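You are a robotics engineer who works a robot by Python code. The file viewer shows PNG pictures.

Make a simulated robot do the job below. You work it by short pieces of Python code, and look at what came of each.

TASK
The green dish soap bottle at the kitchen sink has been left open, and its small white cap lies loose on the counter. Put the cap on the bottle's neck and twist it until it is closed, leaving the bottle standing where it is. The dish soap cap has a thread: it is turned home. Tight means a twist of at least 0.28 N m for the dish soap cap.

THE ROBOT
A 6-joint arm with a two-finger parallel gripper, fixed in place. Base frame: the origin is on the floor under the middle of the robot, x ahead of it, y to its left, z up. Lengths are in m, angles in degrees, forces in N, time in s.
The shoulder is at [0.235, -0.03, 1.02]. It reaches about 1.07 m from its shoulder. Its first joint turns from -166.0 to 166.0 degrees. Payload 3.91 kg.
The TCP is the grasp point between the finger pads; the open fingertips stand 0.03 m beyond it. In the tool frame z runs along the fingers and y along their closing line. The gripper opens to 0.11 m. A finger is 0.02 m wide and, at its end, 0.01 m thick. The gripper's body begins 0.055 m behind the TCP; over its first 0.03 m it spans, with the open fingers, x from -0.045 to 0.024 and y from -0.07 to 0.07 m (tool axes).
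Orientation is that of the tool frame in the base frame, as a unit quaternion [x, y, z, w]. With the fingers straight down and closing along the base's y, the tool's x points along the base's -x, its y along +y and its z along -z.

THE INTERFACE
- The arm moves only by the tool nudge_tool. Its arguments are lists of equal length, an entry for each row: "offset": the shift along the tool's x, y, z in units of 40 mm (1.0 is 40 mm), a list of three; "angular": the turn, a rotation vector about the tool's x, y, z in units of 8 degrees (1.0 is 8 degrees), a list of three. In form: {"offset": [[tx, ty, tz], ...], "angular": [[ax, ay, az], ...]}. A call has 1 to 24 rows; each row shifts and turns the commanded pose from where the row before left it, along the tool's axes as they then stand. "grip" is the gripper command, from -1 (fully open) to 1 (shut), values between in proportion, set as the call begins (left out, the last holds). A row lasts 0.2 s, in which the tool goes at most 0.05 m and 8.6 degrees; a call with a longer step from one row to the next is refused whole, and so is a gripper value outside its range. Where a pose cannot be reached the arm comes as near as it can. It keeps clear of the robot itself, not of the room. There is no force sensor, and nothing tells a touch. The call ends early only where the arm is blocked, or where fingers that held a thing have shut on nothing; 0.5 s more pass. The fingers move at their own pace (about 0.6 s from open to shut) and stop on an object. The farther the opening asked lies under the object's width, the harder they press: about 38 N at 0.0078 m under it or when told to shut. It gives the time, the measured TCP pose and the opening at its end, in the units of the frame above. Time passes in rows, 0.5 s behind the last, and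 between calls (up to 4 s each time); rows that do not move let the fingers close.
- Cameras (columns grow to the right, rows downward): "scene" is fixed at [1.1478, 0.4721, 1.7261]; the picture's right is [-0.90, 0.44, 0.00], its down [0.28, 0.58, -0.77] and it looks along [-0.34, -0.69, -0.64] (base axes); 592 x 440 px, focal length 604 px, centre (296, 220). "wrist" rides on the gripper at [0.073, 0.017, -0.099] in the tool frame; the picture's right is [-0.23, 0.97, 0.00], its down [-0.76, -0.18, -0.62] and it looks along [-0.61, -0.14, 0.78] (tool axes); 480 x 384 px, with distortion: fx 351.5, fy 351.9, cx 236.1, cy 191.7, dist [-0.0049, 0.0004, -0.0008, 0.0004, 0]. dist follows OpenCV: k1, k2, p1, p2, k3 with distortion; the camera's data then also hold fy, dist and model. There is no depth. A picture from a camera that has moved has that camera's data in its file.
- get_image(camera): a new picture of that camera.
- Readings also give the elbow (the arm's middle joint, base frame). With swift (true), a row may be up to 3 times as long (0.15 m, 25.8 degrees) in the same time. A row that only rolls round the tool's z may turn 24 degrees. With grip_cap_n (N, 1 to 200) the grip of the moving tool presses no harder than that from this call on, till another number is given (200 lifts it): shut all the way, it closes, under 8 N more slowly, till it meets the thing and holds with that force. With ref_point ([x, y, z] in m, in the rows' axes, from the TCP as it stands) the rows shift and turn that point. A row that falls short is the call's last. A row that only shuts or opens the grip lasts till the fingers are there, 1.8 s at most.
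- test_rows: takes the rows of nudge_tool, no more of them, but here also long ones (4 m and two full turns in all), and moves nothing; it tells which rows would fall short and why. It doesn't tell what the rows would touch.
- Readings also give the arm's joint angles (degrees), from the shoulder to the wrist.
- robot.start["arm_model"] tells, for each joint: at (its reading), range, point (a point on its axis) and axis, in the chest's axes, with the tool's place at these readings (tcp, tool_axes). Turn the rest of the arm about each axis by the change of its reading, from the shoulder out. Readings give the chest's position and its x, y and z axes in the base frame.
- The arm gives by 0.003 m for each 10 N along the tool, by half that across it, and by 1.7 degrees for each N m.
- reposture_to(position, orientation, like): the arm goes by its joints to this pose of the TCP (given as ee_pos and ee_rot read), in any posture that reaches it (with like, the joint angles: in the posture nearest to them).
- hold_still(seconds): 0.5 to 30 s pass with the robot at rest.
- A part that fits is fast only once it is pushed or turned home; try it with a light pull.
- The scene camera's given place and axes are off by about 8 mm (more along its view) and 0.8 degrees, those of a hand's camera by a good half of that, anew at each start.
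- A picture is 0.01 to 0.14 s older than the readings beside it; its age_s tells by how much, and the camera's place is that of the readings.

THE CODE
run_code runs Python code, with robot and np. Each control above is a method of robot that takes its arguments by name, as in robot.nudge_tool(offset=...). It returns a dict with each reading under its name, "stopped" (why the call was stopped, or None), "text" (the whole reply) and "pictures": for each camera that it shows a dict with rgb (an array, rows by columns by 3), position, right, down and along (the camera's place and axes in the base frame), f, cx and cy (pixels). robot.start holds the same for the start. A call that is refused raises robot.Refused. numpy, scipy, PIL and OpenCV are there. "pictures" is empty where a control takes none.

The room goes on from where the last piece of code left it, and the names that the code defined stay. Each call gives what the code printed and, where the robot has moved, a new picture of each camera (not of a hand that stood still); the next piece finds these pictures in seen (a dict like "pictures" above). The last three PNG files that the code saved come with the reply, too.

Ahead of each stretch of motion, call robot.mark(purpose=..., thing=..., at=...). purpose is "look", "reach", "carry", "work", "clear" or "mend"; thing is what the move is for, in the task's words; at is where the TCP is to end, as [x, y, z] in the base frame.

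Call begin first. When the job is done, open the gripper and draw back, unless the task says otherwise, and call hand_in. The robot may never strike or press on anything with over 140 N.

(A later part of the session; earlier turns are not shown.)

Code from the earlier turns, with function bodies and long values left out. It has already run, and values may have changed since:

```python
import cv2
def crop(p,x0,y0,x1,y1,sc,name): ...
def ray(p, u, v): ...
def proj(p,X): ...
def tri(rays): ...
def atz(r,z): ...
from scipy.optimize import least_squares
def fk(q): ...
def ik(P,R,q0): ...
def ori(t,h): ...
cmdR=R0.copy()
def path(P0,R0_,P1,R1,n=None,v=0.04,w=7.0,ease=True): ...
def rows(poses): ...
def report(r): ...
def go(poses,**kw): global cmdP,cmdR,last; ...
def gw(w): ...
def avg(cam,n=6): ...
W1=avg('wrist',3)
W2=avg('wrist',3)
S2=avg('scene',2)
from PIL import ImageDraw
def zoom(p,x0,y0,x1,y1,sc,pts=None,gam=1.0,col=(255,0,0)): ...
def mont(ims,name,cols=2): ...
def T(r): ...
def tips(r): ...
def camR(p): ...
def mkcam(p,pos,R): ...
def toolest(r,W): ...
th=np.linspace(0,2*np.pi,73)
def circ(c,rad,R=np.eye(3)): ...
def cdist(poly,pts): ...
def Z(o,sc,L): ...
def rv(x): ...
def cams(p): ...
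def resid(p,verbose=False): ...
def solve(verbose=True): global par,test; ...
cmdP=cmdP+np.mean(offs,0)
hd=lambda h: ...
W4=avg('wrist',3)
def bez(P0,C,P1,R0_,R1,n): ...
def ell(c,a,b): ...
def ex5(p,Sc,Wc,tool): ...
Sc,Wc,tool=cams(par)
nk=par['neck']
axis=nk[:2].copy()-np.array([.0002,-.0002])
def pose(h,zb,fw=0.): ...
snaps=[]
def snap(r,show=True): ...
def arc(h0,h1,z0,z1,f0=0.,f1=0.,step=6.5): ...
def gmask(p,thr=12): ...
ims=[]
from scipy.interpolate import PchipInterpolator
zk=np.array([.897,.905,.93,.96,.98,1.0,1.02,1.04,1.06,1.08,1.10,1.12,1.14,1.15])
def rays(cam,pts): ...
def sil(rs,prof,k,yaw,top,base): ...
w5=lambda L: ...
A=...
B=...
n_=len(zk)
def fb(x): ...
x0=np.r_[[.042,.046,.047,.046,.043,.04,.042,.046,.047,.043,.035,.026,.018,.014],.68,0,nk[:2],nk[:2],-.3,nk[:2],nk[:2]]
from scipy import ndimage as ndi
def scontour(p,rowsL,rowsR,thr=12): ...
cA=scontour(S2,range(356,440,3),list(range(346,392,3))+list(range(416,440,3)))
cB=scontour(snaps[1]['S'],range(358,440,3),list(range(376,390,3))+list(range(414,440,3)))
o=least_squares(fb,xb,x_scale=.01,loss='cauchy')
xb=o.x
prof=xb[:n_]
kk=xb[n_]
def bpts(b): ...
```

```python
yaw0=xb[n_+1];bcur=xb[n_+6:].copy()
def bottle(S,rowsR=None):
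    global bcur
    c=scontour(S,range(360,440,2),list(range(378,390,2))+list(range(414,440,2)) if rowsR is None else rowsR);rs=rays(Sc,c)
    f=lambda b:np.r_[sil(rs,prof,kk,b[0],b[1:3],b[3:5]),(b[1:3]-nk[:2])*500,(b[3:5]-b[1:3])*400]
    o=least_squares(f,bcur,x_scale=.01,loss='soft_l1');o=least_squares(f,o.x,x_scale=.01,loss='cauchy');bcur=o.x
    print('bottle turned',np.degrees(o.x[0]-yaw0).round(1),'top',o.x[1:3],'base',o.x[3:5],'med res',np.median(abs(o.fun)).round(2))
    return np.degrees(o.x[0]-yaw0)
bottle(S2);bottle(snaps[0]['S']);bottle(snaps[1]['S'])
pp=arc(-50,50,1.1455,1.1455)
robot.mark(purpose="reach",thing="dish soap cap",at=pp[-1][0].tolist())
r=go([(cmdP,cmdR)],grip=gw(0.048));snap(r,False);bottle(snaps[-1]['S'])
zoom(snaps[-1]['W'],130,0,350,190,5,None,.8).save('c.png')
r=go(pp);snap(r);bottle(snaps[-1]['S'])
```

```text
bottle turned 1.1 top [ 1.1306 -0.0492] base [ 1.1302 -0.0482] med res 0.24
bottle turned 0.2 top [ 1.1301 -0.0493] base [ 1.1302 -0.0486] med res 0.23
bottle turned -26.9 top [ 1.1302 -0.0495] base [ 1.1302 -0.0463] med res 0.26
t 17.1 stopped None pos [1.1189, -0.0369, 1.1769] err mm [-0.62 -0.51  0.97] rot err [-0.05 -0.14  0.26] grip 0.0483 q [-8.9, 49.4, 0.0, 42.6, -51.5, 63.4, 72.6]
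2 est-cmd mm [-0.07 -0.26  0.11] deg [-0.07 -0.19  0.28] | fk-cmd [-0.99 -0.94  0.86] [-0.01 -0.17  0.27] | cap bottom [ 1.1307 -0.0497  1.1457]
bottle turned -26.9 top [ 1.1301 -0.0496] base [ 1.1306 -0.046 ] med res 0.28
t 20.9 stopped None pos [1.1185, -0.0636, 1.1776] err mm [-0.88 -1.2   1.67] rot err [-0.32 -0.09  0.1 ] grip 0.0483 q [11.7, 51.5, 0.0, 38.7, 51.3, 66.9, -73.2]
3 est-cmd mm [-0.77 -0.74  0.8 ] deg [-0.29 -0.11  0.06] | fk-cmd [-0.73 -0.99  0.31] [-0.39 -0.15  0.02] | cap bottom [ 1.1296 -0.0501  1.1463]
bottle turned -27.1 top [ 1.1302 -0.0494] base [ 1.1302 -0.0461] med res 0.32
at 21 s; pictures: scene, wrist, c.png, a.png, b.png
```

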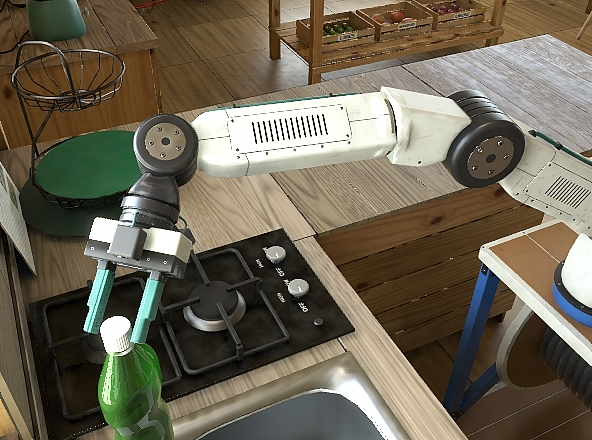

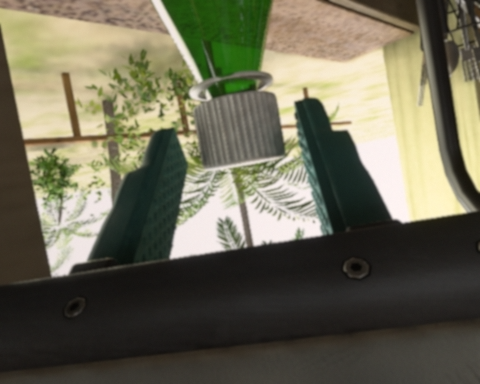

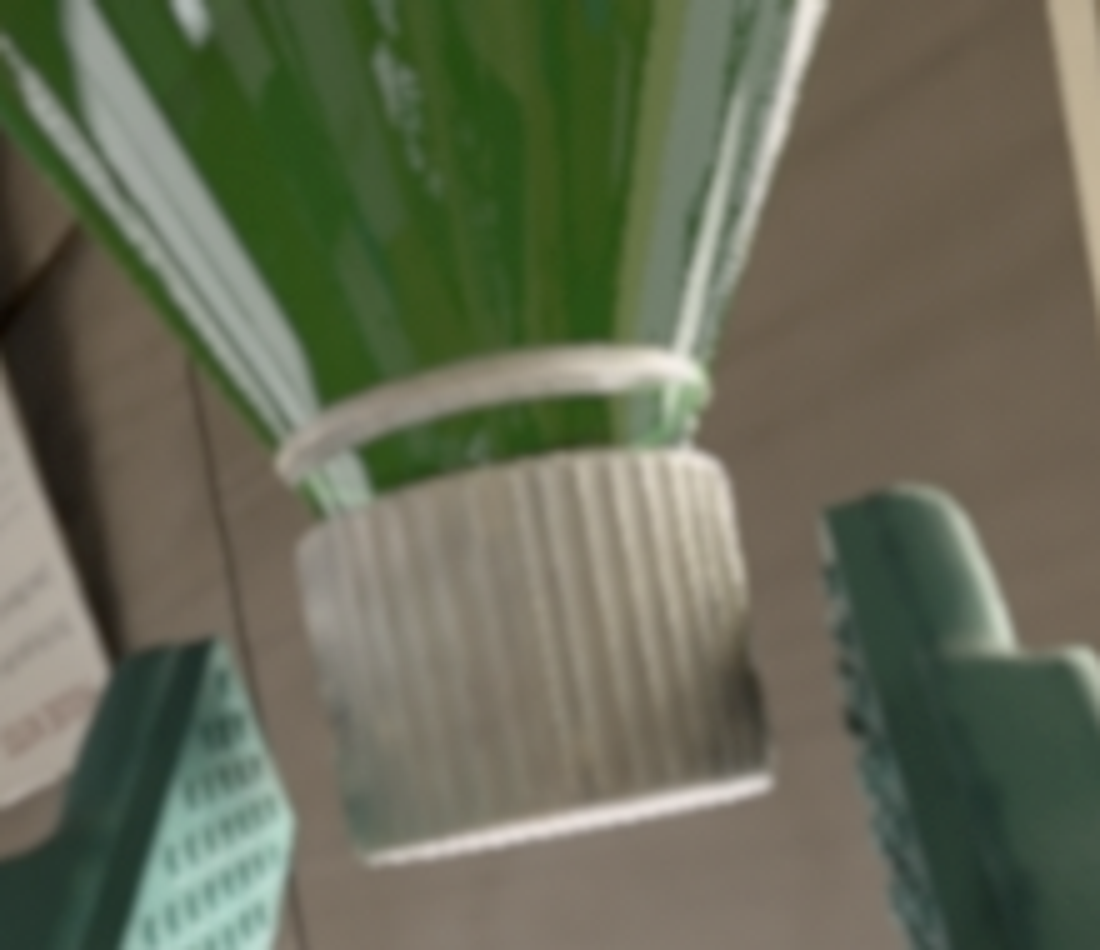

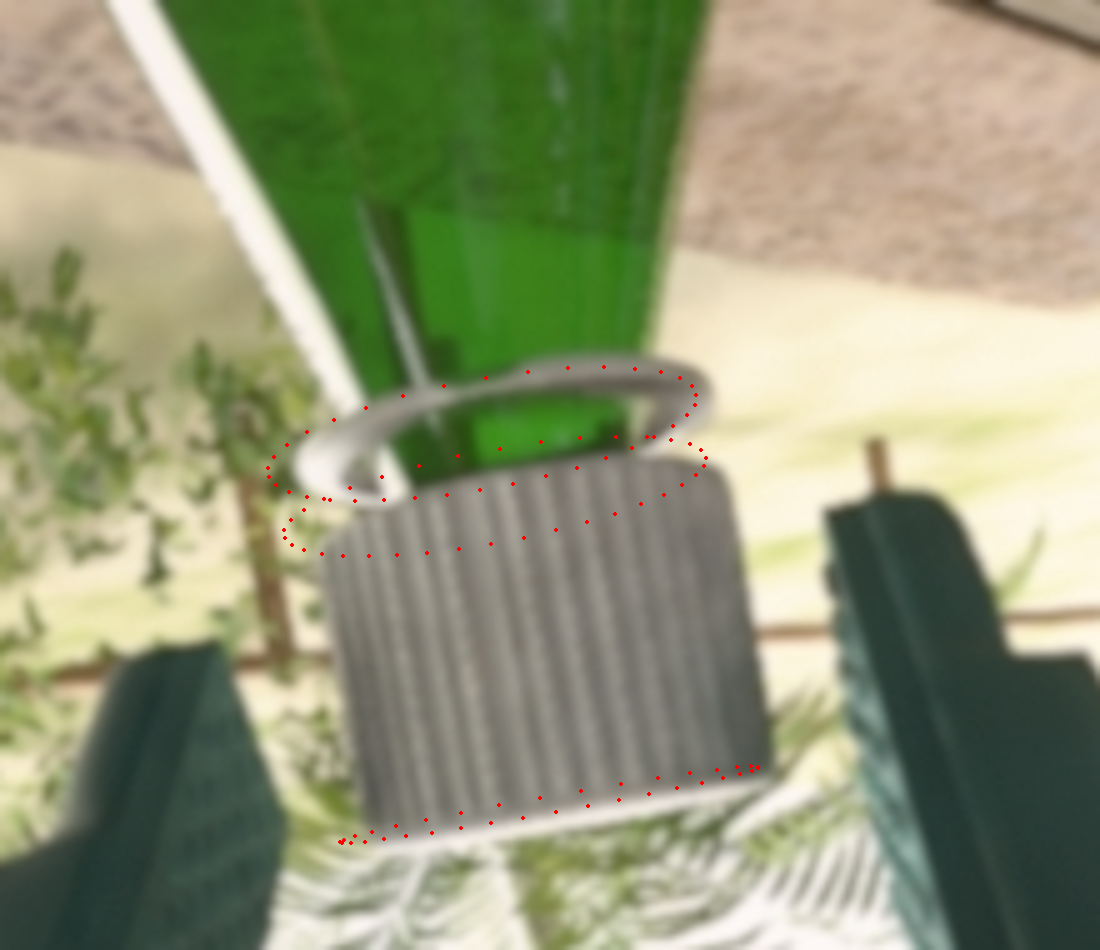

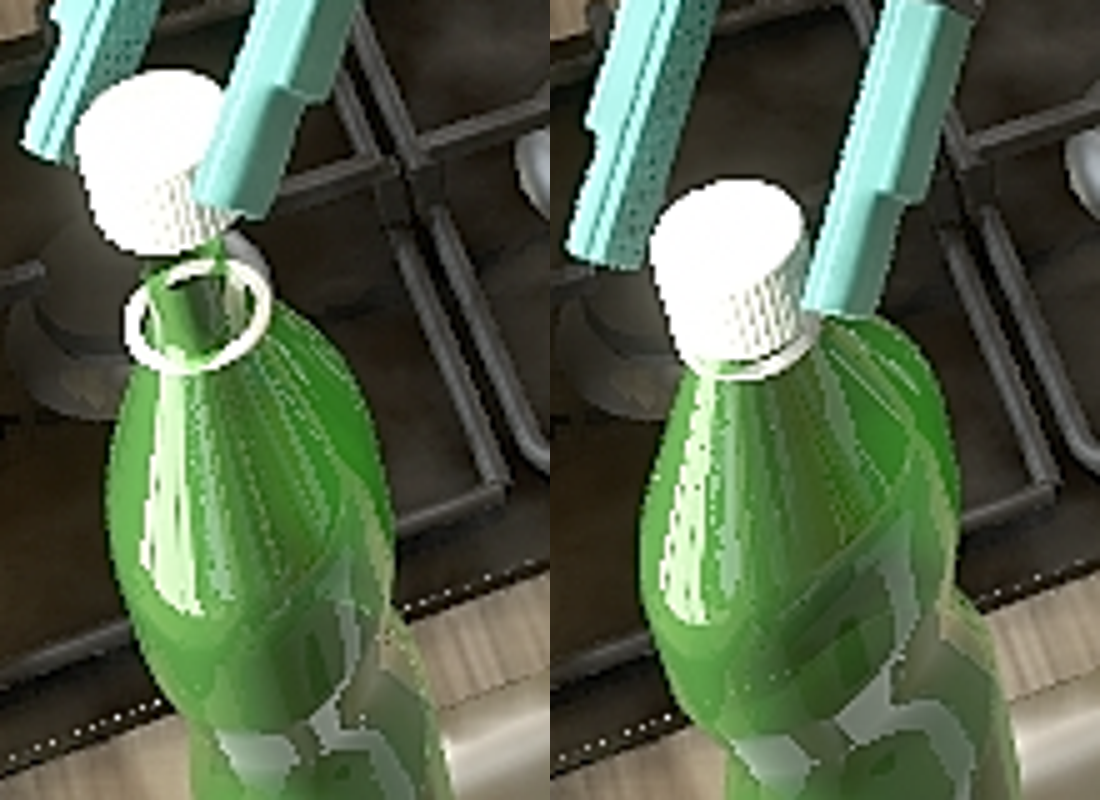

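```python
def spring(i,j,show=False):
    # hand motion from snap i to snap j out of the wrist pictures' background (rough depth from wall / counter planes)
    a,b=snaps[i],snaps[j];g0=cv2.cvtColor(a['W']['rgb'],cv2.COLOR_RGB2GRAY);g1=cv2.cvtColor(b['W']['rgb'],cv2.COLOR_RGB2GRAY)
    m=np.zeros_like(g0);cv2.fillPoly(m,[np.array([(8,8),(95,8),(150,110),(70,258),(8,268)]),np.array([(315,8),(472,8),(472,198),(410,205),(345,100),(305,70)])],255)
    g1=np.clip(g1*(g0[m>0].mean()/g1[m>0].mean()),0,255).round().astype(np.uint8)
    p0=cv2.goodFeaturesToTrack(g0,300,.01,5,mask=m);p1,st,er=cv2.calcOpticalFlowPyrLK(g0,g1,p0,None,winSize=(15,15),maxLevel=2,criteria=(3,50,.001))
    ok=st[:,0]==1;p0=p0[ok,0]+.5;p1=p1[ok,0]+.5;Wk=a['Wk'];o,D=rays(Wk,p0)
    tw=(1.27-o[0])/np.maximum(D[:,0],1e-3);tcn=np.where(D[:,2]<0,(.93-o[2])/np.minimum(D[:,2],-1e-3),9);t=np.minimum(np.minimum(tw,tcn),2.5)
    X=o+D*t[:,None];win=(t==tw)&(X[:,1]>-.045);t[win]=8;X=o+D*t[:,None]
    P=a['P'];dP=b['P']-a['P']
    def f(x):
        Rr=rv(x[3:]);c=mkcam(Wk,P+x[:3]+Rr@(o-P),Rr@camR(Wk));return np.r_[((proj(c,X)-p1)/.2).ravel(),(x[:3]-dP)/.0005]
    s_=least_squares(f,np.r_[dP,0,0,0],x_scale=.001,loss='soft_l1')
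    print('spring',i,j,'dP mm',(s_.x[:3]*1000).round(2),'drot deg',np.degrees(s_.x[3:]).round(3),'n',len(p0),'far',win.sum(),'med res px',(np.median(abs(s_.fun))*.2).round(3),'far flow',np.median((p1-p0)[win],0) if win.any() else None)
    return s_.x
spring(1,2);spring(0,3)
```

```text
spring 1 2 dP mm [-0.03 -0.04 -0.17] drot deg [ 0.122 -0.004 -0.005] n 300 far 127 med res px 0.098 far flow [0.0351 0.3631]
spring 0 3 dP mm [-0.6  -0.47 -0.67] drot deg [-0.538 -0.072 -0.091] n 299 far 149 med res px 0.179 far flow [1.5695 1.8558]
at 21 s; pictures: none, as the robot has not moved
```

```python
def flow(i,j):
    a,b=snaps[i],snaps[j];g0=cv2.cvtColor(a['W']['rgb'],cv2.COLOR_RGB2GRAY);g1=cv2.cvtColor(b['W']['rgb'],cv2.COLOR_RGB2GRAY)
    m=np.zeros_like(g0);cv2.fillPoly(m,[np.array([(8,8),(95,8),(150,110),(70,258),(8,268)]),np.array([(315,8),(472,8),(472,198),(410,205),(345,100),(305,70)])],255)
    p0=cv2.goodFeaturesToTrack(g0,300,.005,7,mask=m);p1,st,er=cv2.calcOpticalFlowPyrLK(g0,g1,p0,None,winSize=(15,15),maxLevel=2,criteria=(3,50,.001))
    im=zoom(a['W'],0,0,480,290,2);d=ImageDraw.Draw(im)
    for u,v in zip(p0[:,0],p1[:,0]): d.line([*(u*2),*(u*2+(v-u)*25)],fill=(255,0,0));d.ellipse([*(u*2-1.5),*(u*2+1.5)],fill=(0,0,255))
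    return im
mont([flow(1,2),flow(0,3)],'a.png',1)
for k in snaps: print(k['W']['position'],k['W']['along'],k['W']['right'],k['r']['elbow'])
```

```text
[ 1.027  -0.1441  1.1753] [0.7433 0.667  0.052 ] [-0.6634  0.7249  0.1856] [0.5891, -0.1028, 1.2545]
[1.054  0.0688 1.1738] [ 0.5309 -0.8459  0.0504] [0.8269 0.5302 0.1876] [0.5861, 0.025, 1.2659]
[1.0532 0.0682 1.1715] [ 0.5311 -0.8457  0.0511] [0.8265 0.5305 0.1881] [0.5821, 0.0244, 1.2673]
[ 1.0269 -0.1462  1.1728] [0.7438 0.6668 0.0463] [-0.6628  0.7268  0.1806] [0.5915, -0.1045, 1.2563]
at 21 s; pictures: a.png
```

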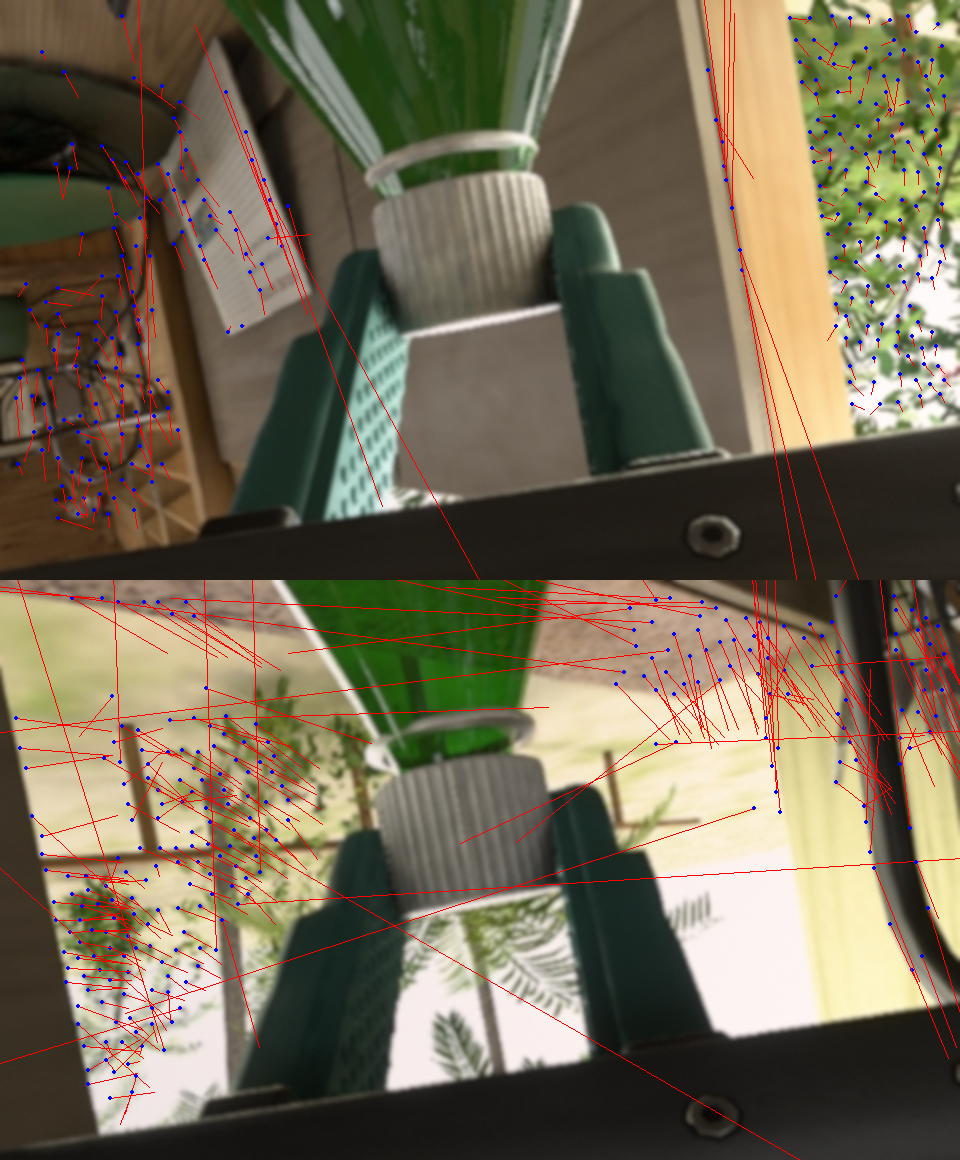

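```python
axis=axis+np.array([-.0003,.0021])
p_=pose(50,1.1450)
robot.mark(purpose="work",thing="dish soap cap",at=pose(-50,1.14)[0].tolist())
r=go([p_]*5+[pose(50,1.143),pose(50,1.141)],grip=1);snap(r);bottle(snaps[-1]['S']);spring(3,4)
mont([zoom(snaps[3]['S'],80,280,190,440,5,None,.8),zoom(snaps[4]['S'],80,280,190,440,5,None,.8)],'b.png')
```

```text
t 22.4 stopped None pos [1.1199, -0.0619, 1.1763] err mm [ 0.82 -1.6   4.87] rot err [-0.17 -0.3   0.01] grip 0.0325 q [11.6, 51.3, 0.0, 39.3, 51.7, 66.5, -73.5]
4 est-cmd mm [ 0.46 -0.13  4.45] deg [-0.15 -0.28 -0.01] | fk-cmd [-0.35 -1.17  3.88] [-0.12 -0.27 -0.03] | cap bottom [ 1.1307 -0.0473  1.1455]
bottle turned -27.2 top [ 1.1306 -0.0494] base [ 1.1305 -0.0455] med res 0.24
spring 3 4 dP mm [-0.26  0.08  0.51] drot deg [ 0.105 -0.182  0.085] n 300 far 146 med res px 0.185 far flow [-0.7375 -1.2649]
at 22 s; pictures: scene, wrist, a.png, b.png
```

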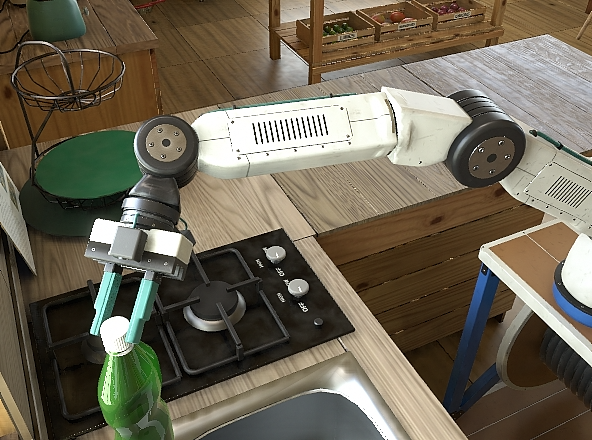

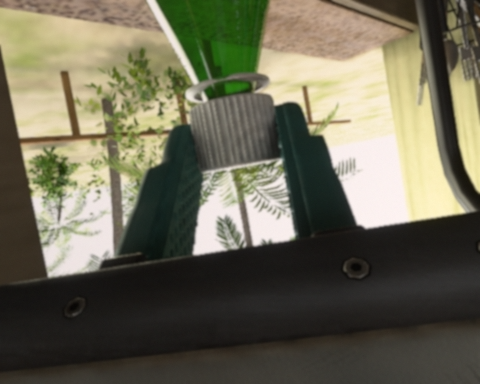

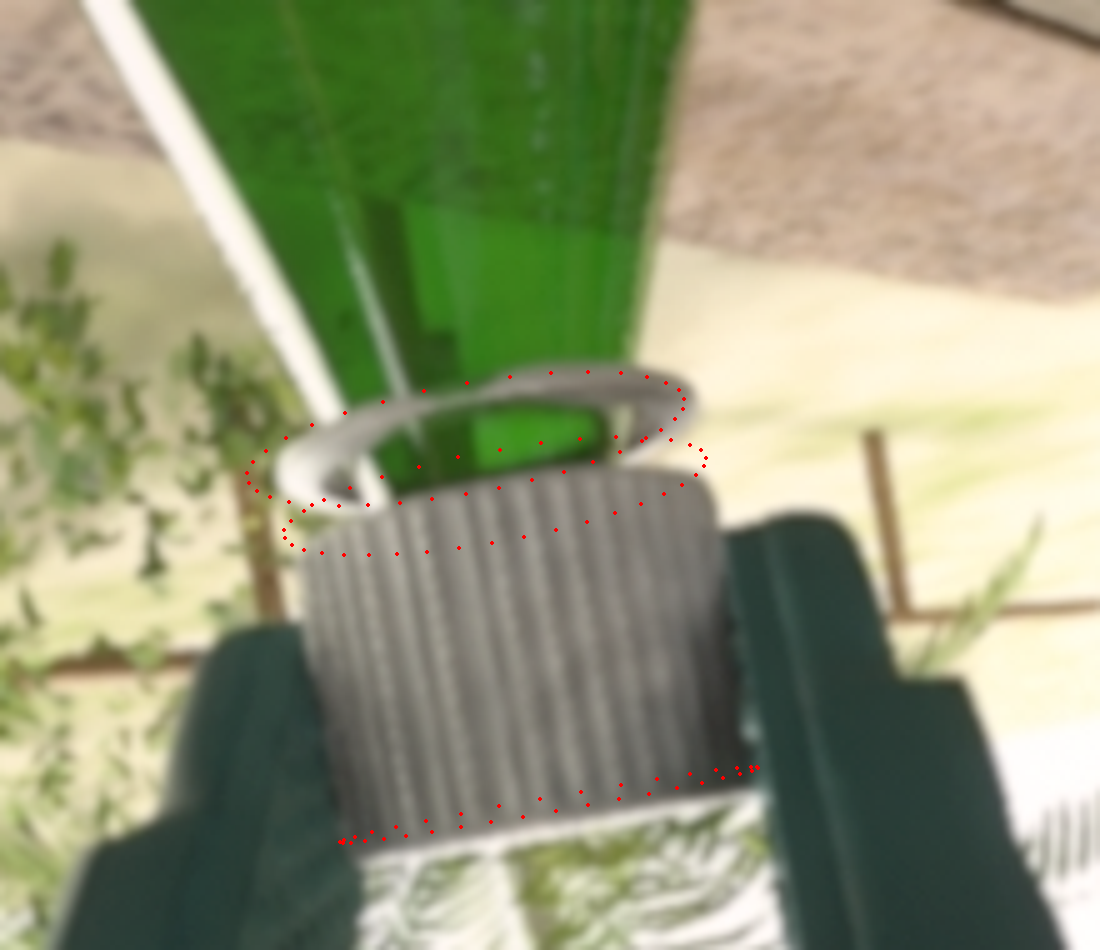

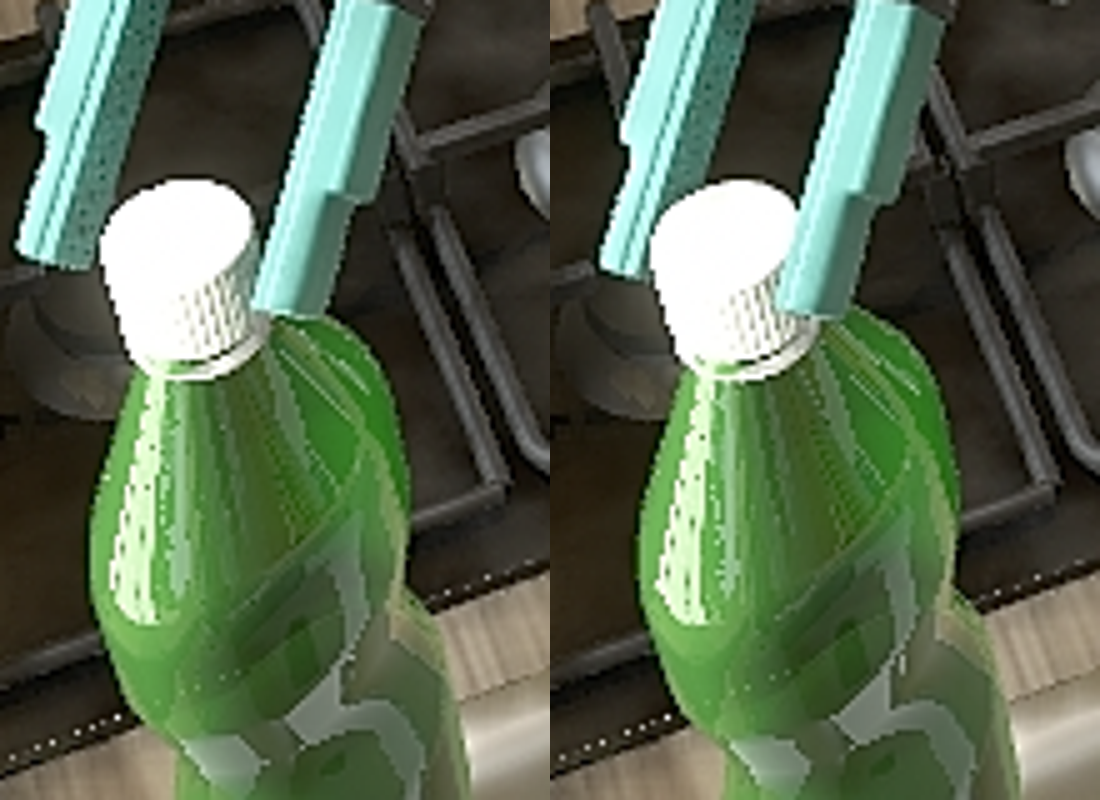

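```python
r=go([pose(50,1.1395)]+arc(50,0,1.1395,1.1388));snap(r);d=bottle(snaps[-1]['S'])
zoom(snaps[-1]['W'],130,0,350,190,5,None,.8).save('c.png')
if d>-31:
    r=go(arc(0,-50,1.1388,1.1382));snap(r);d=bottle(snaps[-1]['S'])
```

```text
t 24.8 stopped None pos [1.1137, -0.0481, 1.1748] err mm [ 0.81 -0.93  5.57] rot err [-0.36 -0.28  0.2 ] grip 0.0325 q [1.4, 35.2, 0.0, 67.6, 3.2, 22.1, -4.2]
5 est-cmd mm [ 0.29 -0.05  6.14] deg [-0.32 -0.29  0.2 ] | fk-cmd [-0.17 -0.57  5.48] [-0.33 -0.15  0.3 ] | cap bottom [ 1.1305 -0.0473  1.145 ]
bottle turned -28.1 top [ 1.1307 -0.0493] base [ 1.131  -0.0464] med res 0.22
t 26.9 stopped None pos [1.1181, -0.0333, 1.1755] err mm [-0.86  0.69  6.87] rot err [-0.39 -0.15  0.1 ] grip 0.0325 q [-9.2, 49.4, 0.0, 43.0, -52.1, 63.5, 73.2]
6 est-cmd mm [-0.65  0.45  6.54] deg [-0.37 -0.2   0.12] | fk-cmd [-1.1  -0.16  5.96] [-0.36 -0.19  0.17] | cap bottom [ 1.1295 -0.0468  1.1449]
bottle turned -28.3 top [ 1.13   -0.0488] base [ 1.1307 -0.0475] med res 0.28
at 27 s; pictures: scene, wrist, c.png, a.png, b.png
```

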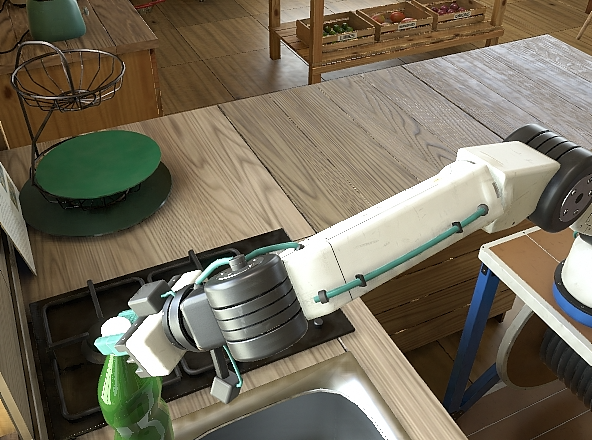

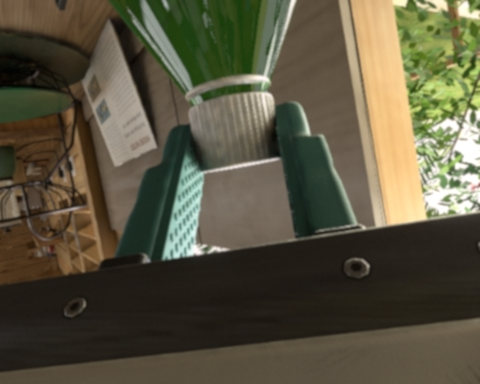

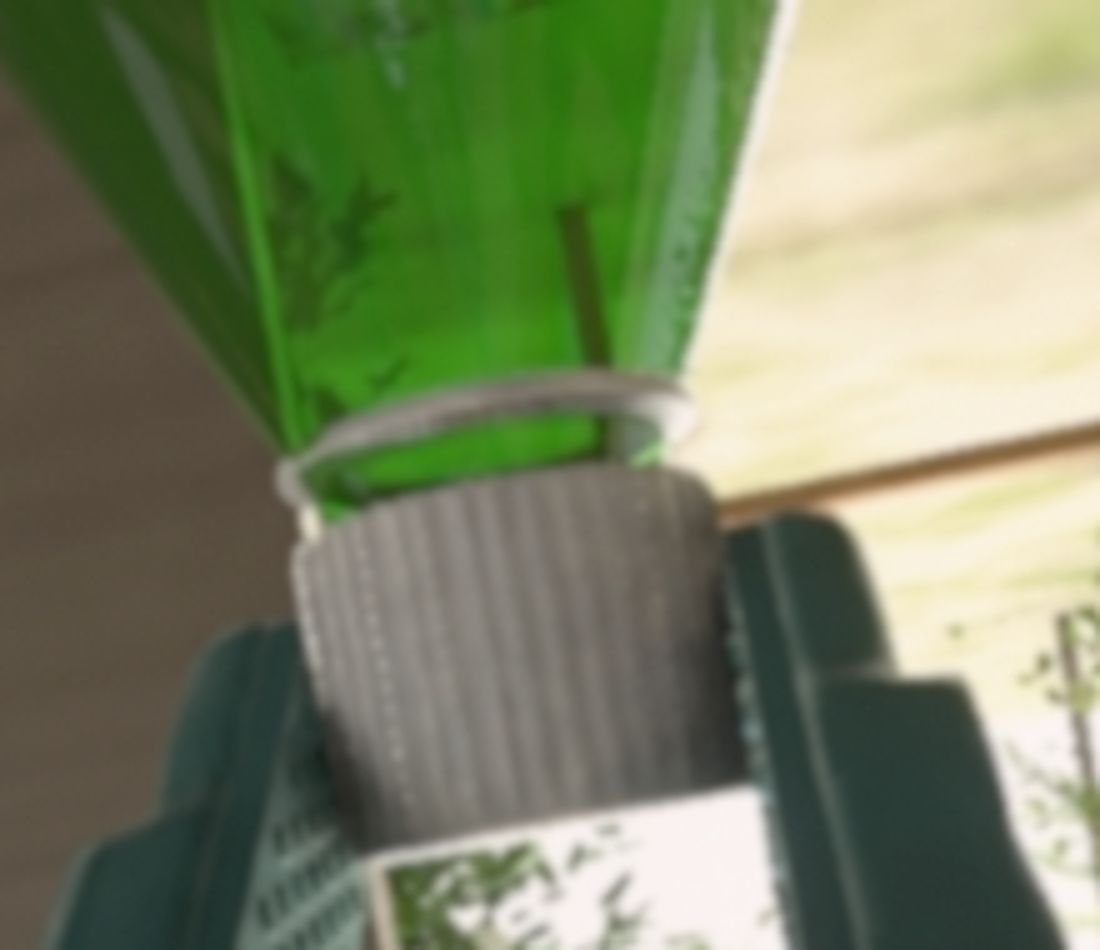

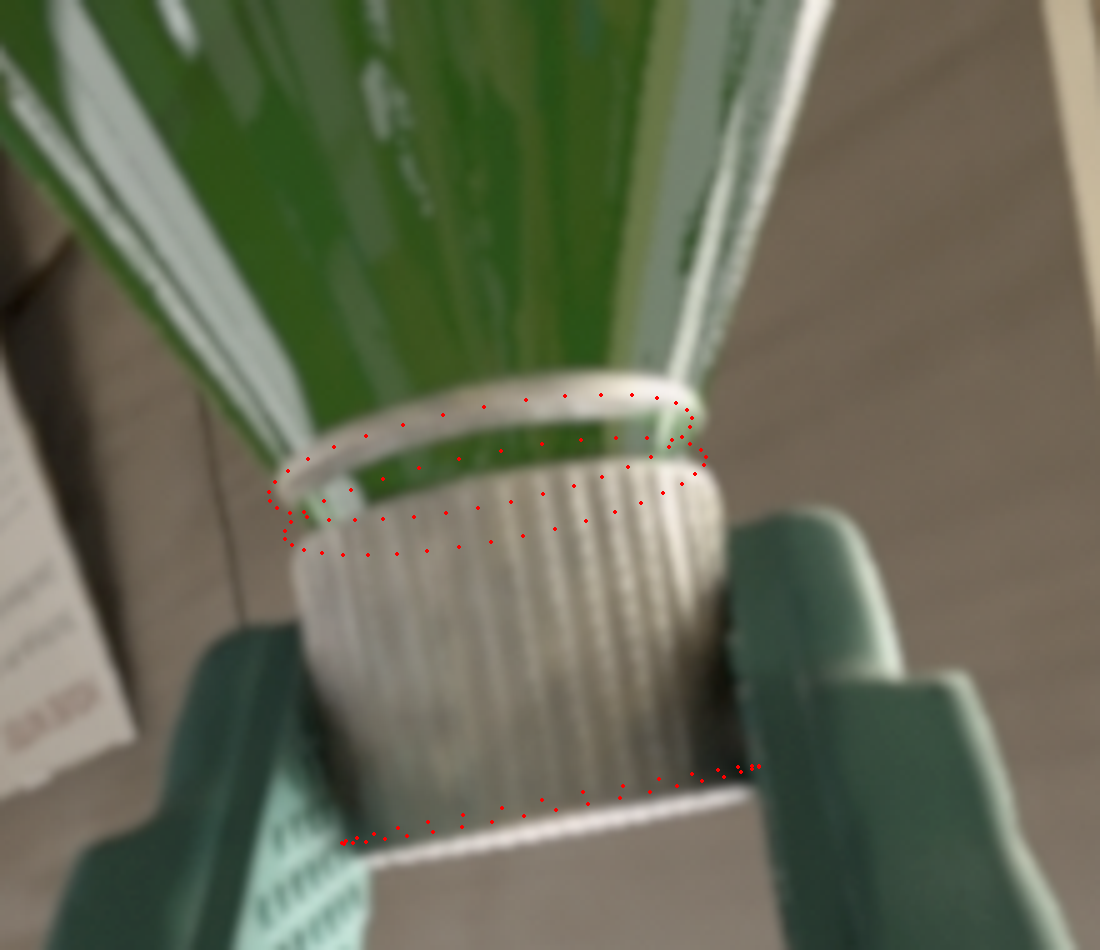

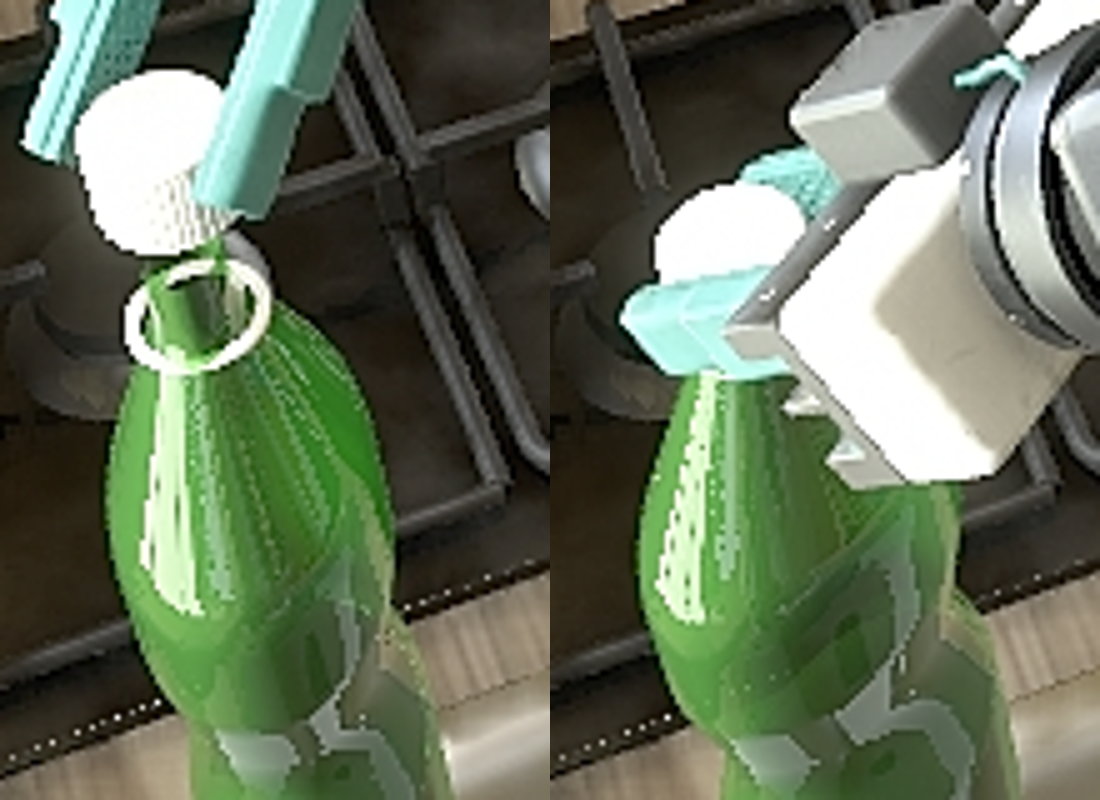

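```python
robot.mark(purpose="mend",thing="green dish soap bottle",at=pose(-18,1.1445)[0].tolist())
r=go([pose(-50,1.143),pose(-50,1.1465)]+arc(-50,-35,1.1465,1.1465));snap(r);d=bottle(snaps[-1]['S'])
```

```text
t 28.6 stopped None pos [1.1159, -0.0371, 1.1785] err mm [-0.05  0.2   1.57] rot err [0.15 0.16 0.03] grip 0.0325 q [-6.8, 41.7, 0.0, 56.1, -48.3, 47.0, 64.7]
7 est-cmd mm [0.34 0.39 1.16] deg [ 0.06  0.08 -0.02] | fk-cmd [-0.76 -0.98  0.72] [ 0.06  0.04 -0.07] | cap bottom [ 1.1304 -0.0467  1.1476]
bottle turned -14.2 top [ 1.1306 -0.0502] base [ 1.1309 -0.0468] med res 0.27
at 29 s; pictures: scene, wrist, a.png, b.png
```

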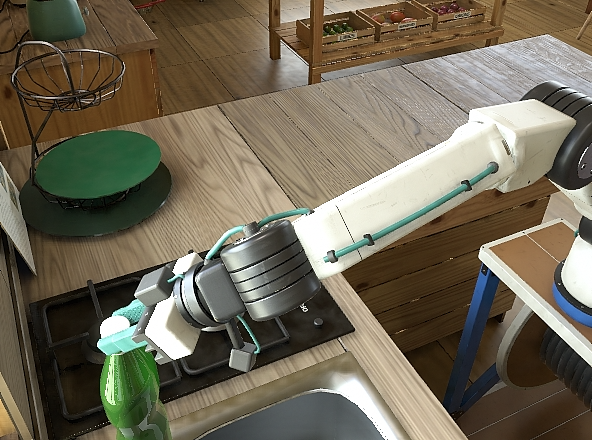

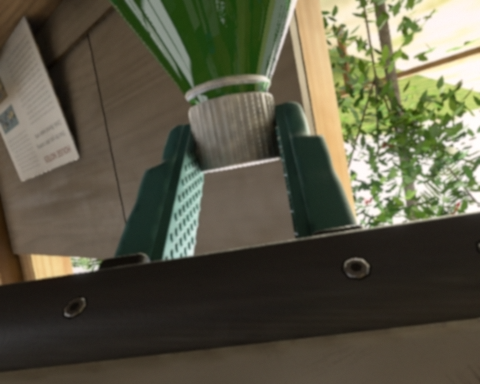

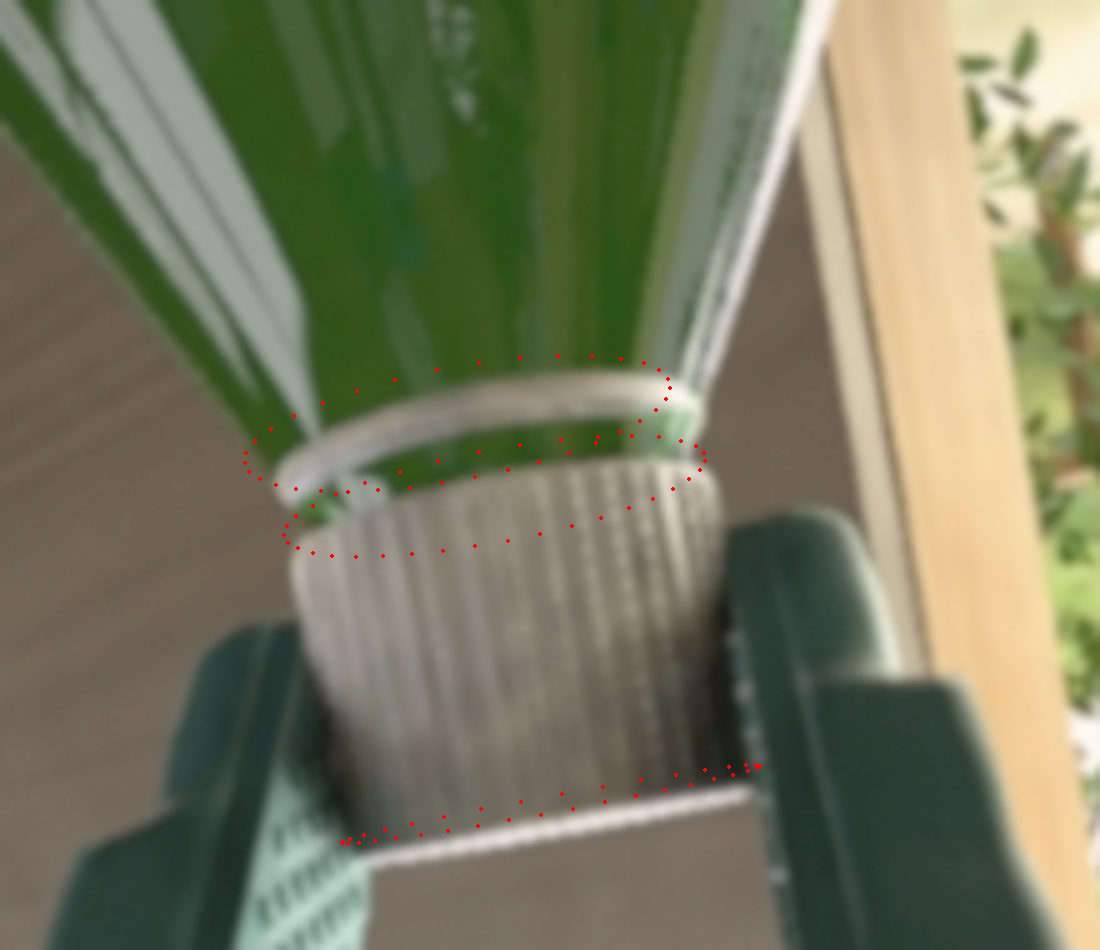

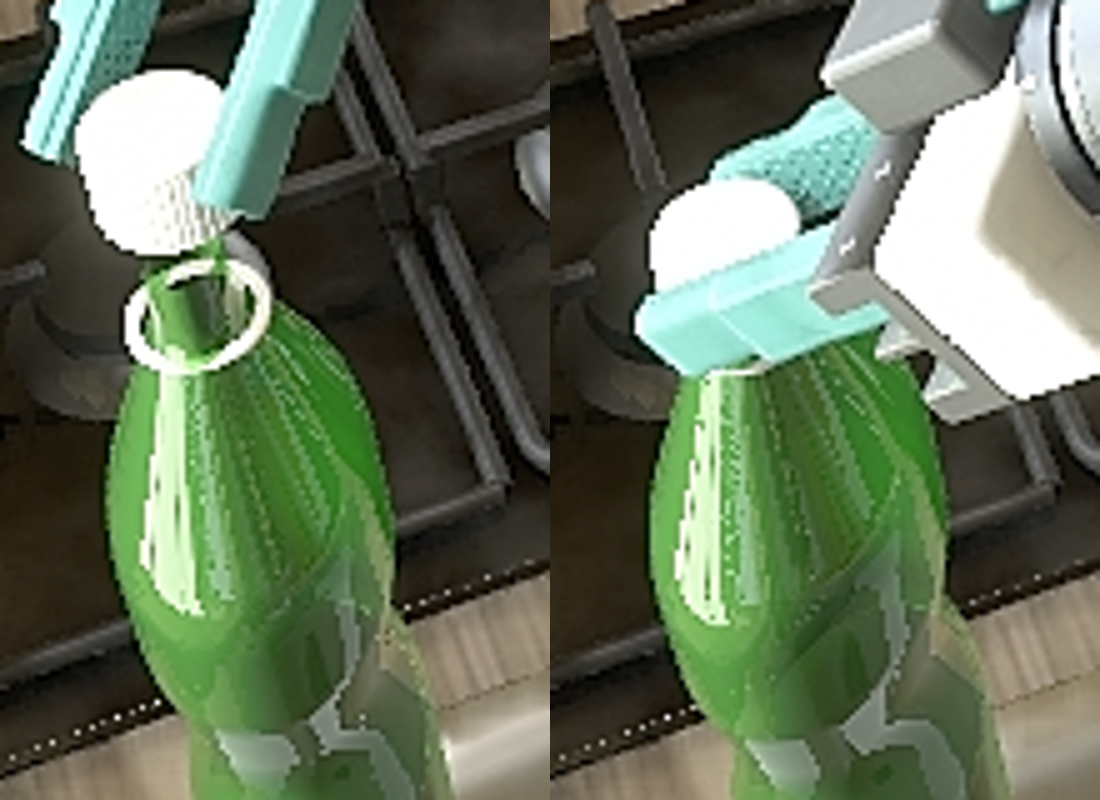

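```python
r=go(arc(-35,-16,1.1462,1.1455)+[pose(-16,1.1432)]);snap(r,False);d=bottle(snaps[-1]['S'])
pp=arc(-16,50,1.1432,1.1432)
robot.mark(purpose="reach",thing="dish soap cap",at=pp[-1][0].tolist())
r=go([(cmdP,cmdR)],grip=gw(0.048));snap(r,False);bottle(snaps[-1]['S'])
zoom(snaps[-1]['W'],130,0,350,190,5,None,.8).save('c.png')
r=go(pp);snap(r);bottle(snaps[-1]['S'])
```

```text
t 30.0 stopped None pos [1.114, -0.0415, 1.1757] err mm [0.47 0.93 2.07] rot err [-0.11  0.28 -0.15] grip 0.0325 q [-2.7, 36.4, 0.0, 65.4, -33.2, 28.9, 40.7]
8 est-cmd mm [0.15 1.37 1.37] deg [-0.07  0.2  -0.07] | fk-cmd [-0.83 -1.03  1.92] [-0.15  0.13 -0.04] | cap bottom [ 1.1301 -0.0458  1.1445]
bottle turned 5.2 top [ 1.1299 -0.0476] base [ 1.1292 -0.046 ] med res 0.23
t 30.7 stopped None pos [1.1144, -0.0416, 1.1759] err mm [0.87 0.83 2.27] rot err [-0.11  0.28 -0.15] grip 0.0475 q [-2.7, 36.5, 0.0, 65.3, -33.1, 29.0, 40.6]
9 est-cmd mm [0.49 1.26 1.58] deg [-0.07  0.2  -0.07] | fk-cmd [-0.51 -1.04  1.1 ] [-0.15  0.24 -0.05] | cap bottom [ 1.1304 -0.0459  1.1447]
bottle turned 7.0 top [ 1.1295 -0.0453] base [ 1.1295 -0.0444] med res 0.29
t 33.6 stopped None pos [1.1192, -0.0608, 1.1768] err mm [ 0.12 -0.5   3.17] rot err [-0.02  0.11 -0.12] grip 0.0475 q [11.6, 51.3, 0.0, 39.2, 51.5, 66.6, -73.1]
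10 est-cmd mm [-0.08  0.16  2.39] deg [-0.01  0.05 -0.11] | fk-cmd [-0.6  -1.42  1.97] [-0.12 -0.02 -0.18] | cap bottom [ 1.13   -0.047   1.1456]
bottle turned 7.3 top [ 1.1295 -0.0451] base [ 1.1295 -0.0443] med res 0.24
at 34 s; pictures: scene, wrist, c.png, a.png, b.png
```

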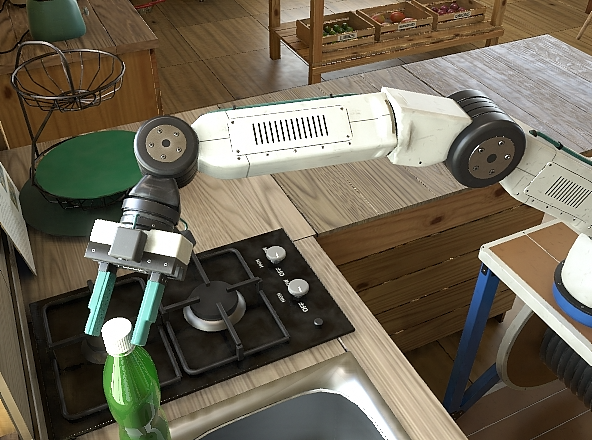

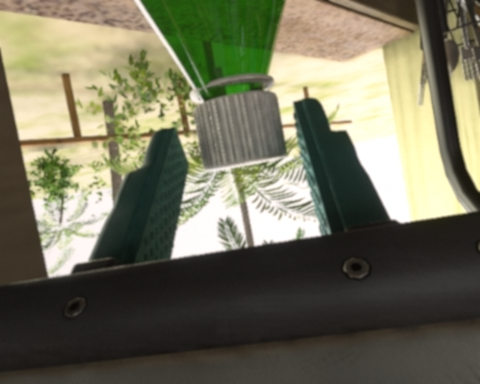

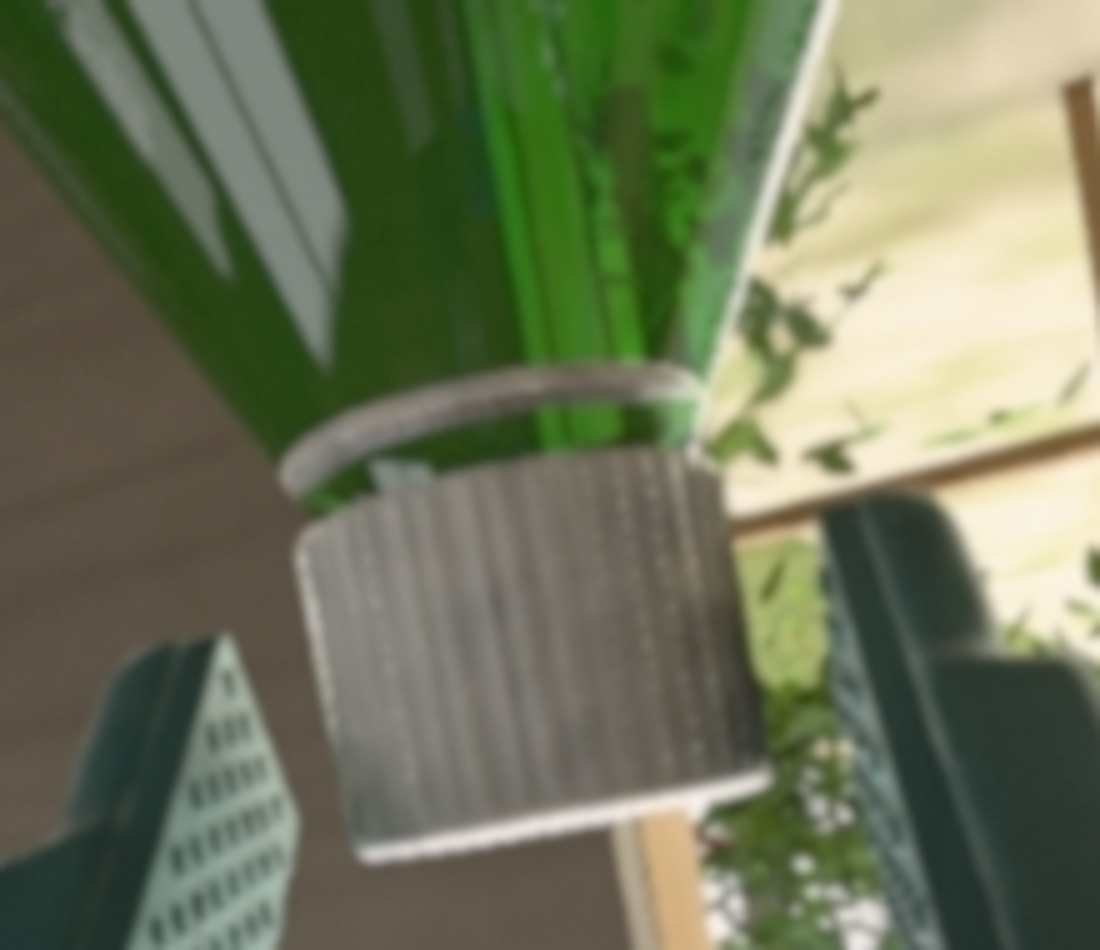

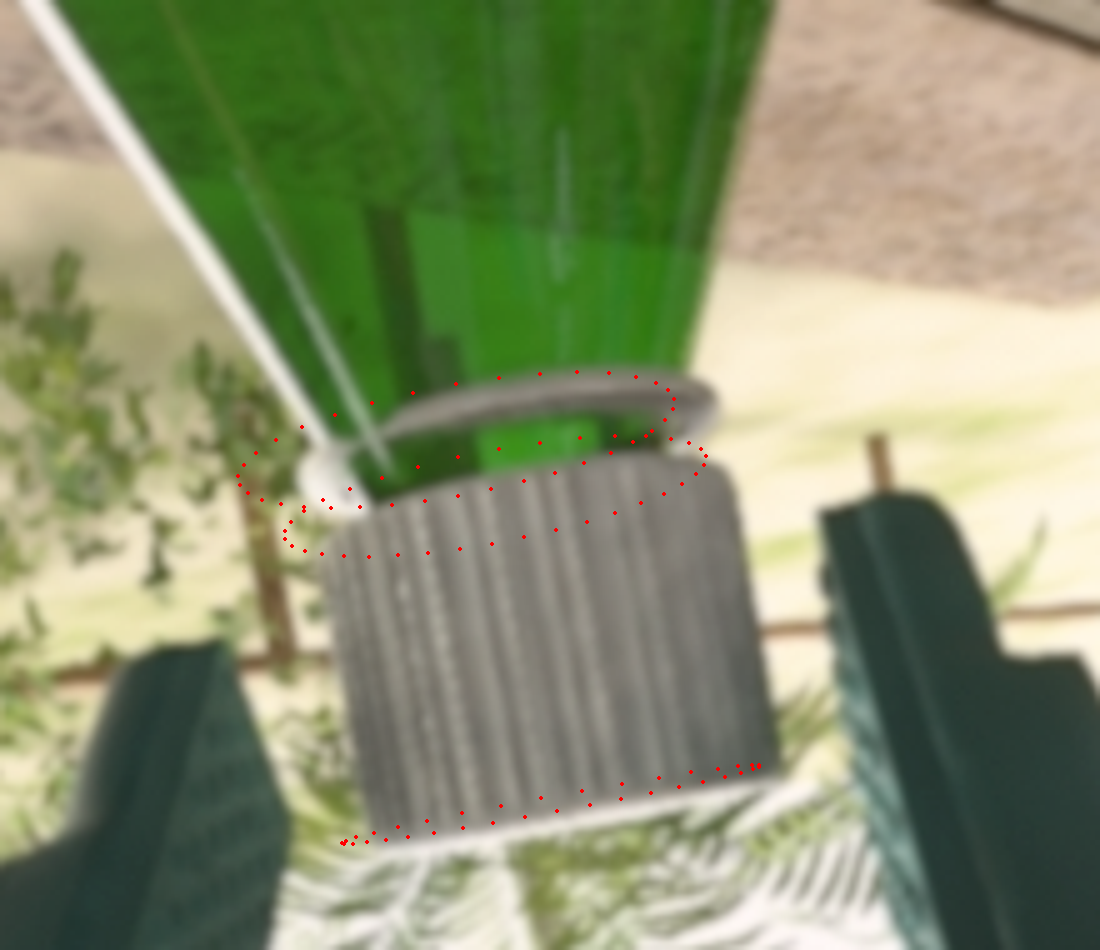

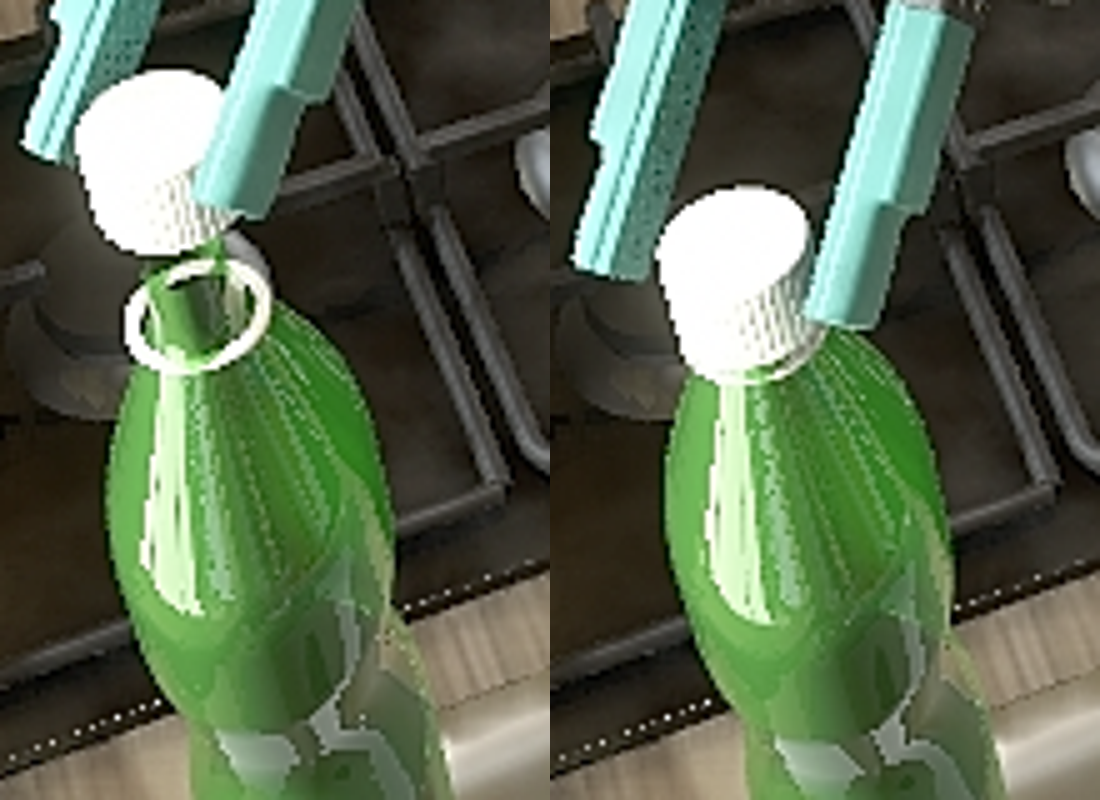

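```python
spring(3,10)
axis=axis+np.array([-.00125,.0012]);cmdP=cmdP+[0,0,.0014]
def leash():
    global cmdP
    e=snaps[-1]['P'][2]-cmdP[2]-.0007
    if e>.005: cmdP=cmdP+[0,0,e-.005]
robot.mark(purpose="work",thing="dish soap cap",at=pose(-50,1.138)[0].tolist())
r=go([pose(50,1.144)]*5+[pose(50,1.141),pose(50,1.138)]+arc(50,0,1.138,1.1375),grip=1);snap(r);d=bottle(snaps[-1]['S']);spring(5,len(snaps)-1)
zoom(snaps[-1]['W'],130,0,350,190,5,None,.8).save('c.png')
if d>2:
    leash();r=go(arc(0,-50,1.137,1.1365));snap(r);d=bottle(snaps[-1]['S']);spring(6,len(snaps)-1)
```

```text
spring 3 10 dP mm [-0.13 -0.28  0.07] drot deg [ 0.179  0.17  -0.055] n 300 far 146 med res px 0.165 far flow [0.0499 0.2281]
t 37.1 stopped None pos [1.1117, -0.045, 1.1763] err mm [0.06 0.97 8.37] rot err [-0.1  -0.54 -0.05] grip 0.0323 q [1.3, 34.8, 0.0, 68.5, 3.0, 21.3, -3.7]
11 est-cmd mm [-0.2   1.16  7.17] deg [-0.07 -0.54 -0.01] | fk-cmd [-1.08 -0.59  5.87] [-0.13 -0.44  0.11] | cap bottom [ 1.1289 -0.0448  1.1448]
bottle turned 4.9 top [ 1.1284 -0.0462] base [ 1.1293 -0.0458] med res 0.21
spring 5 11 dP mm [-1.9   2.37 -0.27] drot deg [ 0.242 -0.295 -0.087] n 279 far 279 med res px 0.106 far flow [ 0.0394 -2.6816]
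t 39.2 stopped None pos [1.1158, -0.0329, 1.1748] err mm [-1.91 -0.11  7.87] rot err [-0.08 -0.81  0.53] grip 0.0323 q [-9.2, 48.6, 0.0, 44.6, -52.5, 62.4, 74.3]
12 est-cmd mm [-1.15  0.67  7.9 ] deg [-0.09 -0.81  0.48] | fk-cmd [-1.17 -0.93  7.25] [-0.14 -0.81  0.44] | cap bottom [ 1.1282 -0.0452  1.1446]
bottle turned -16.2 top [ 1.1275 -0.0473] base [ 1.128  -0.0434] med res 0.2
spring 6 12 dP mm [-1.53  1.5   0.31] drot deg [ 0.324 -0.645  0.276] n 300 far 133 med res px 0.151 far flow [-3.3138 -2.6488]
at 39 s; pictures: scene, wrist, c.png, a.png, b.png
```

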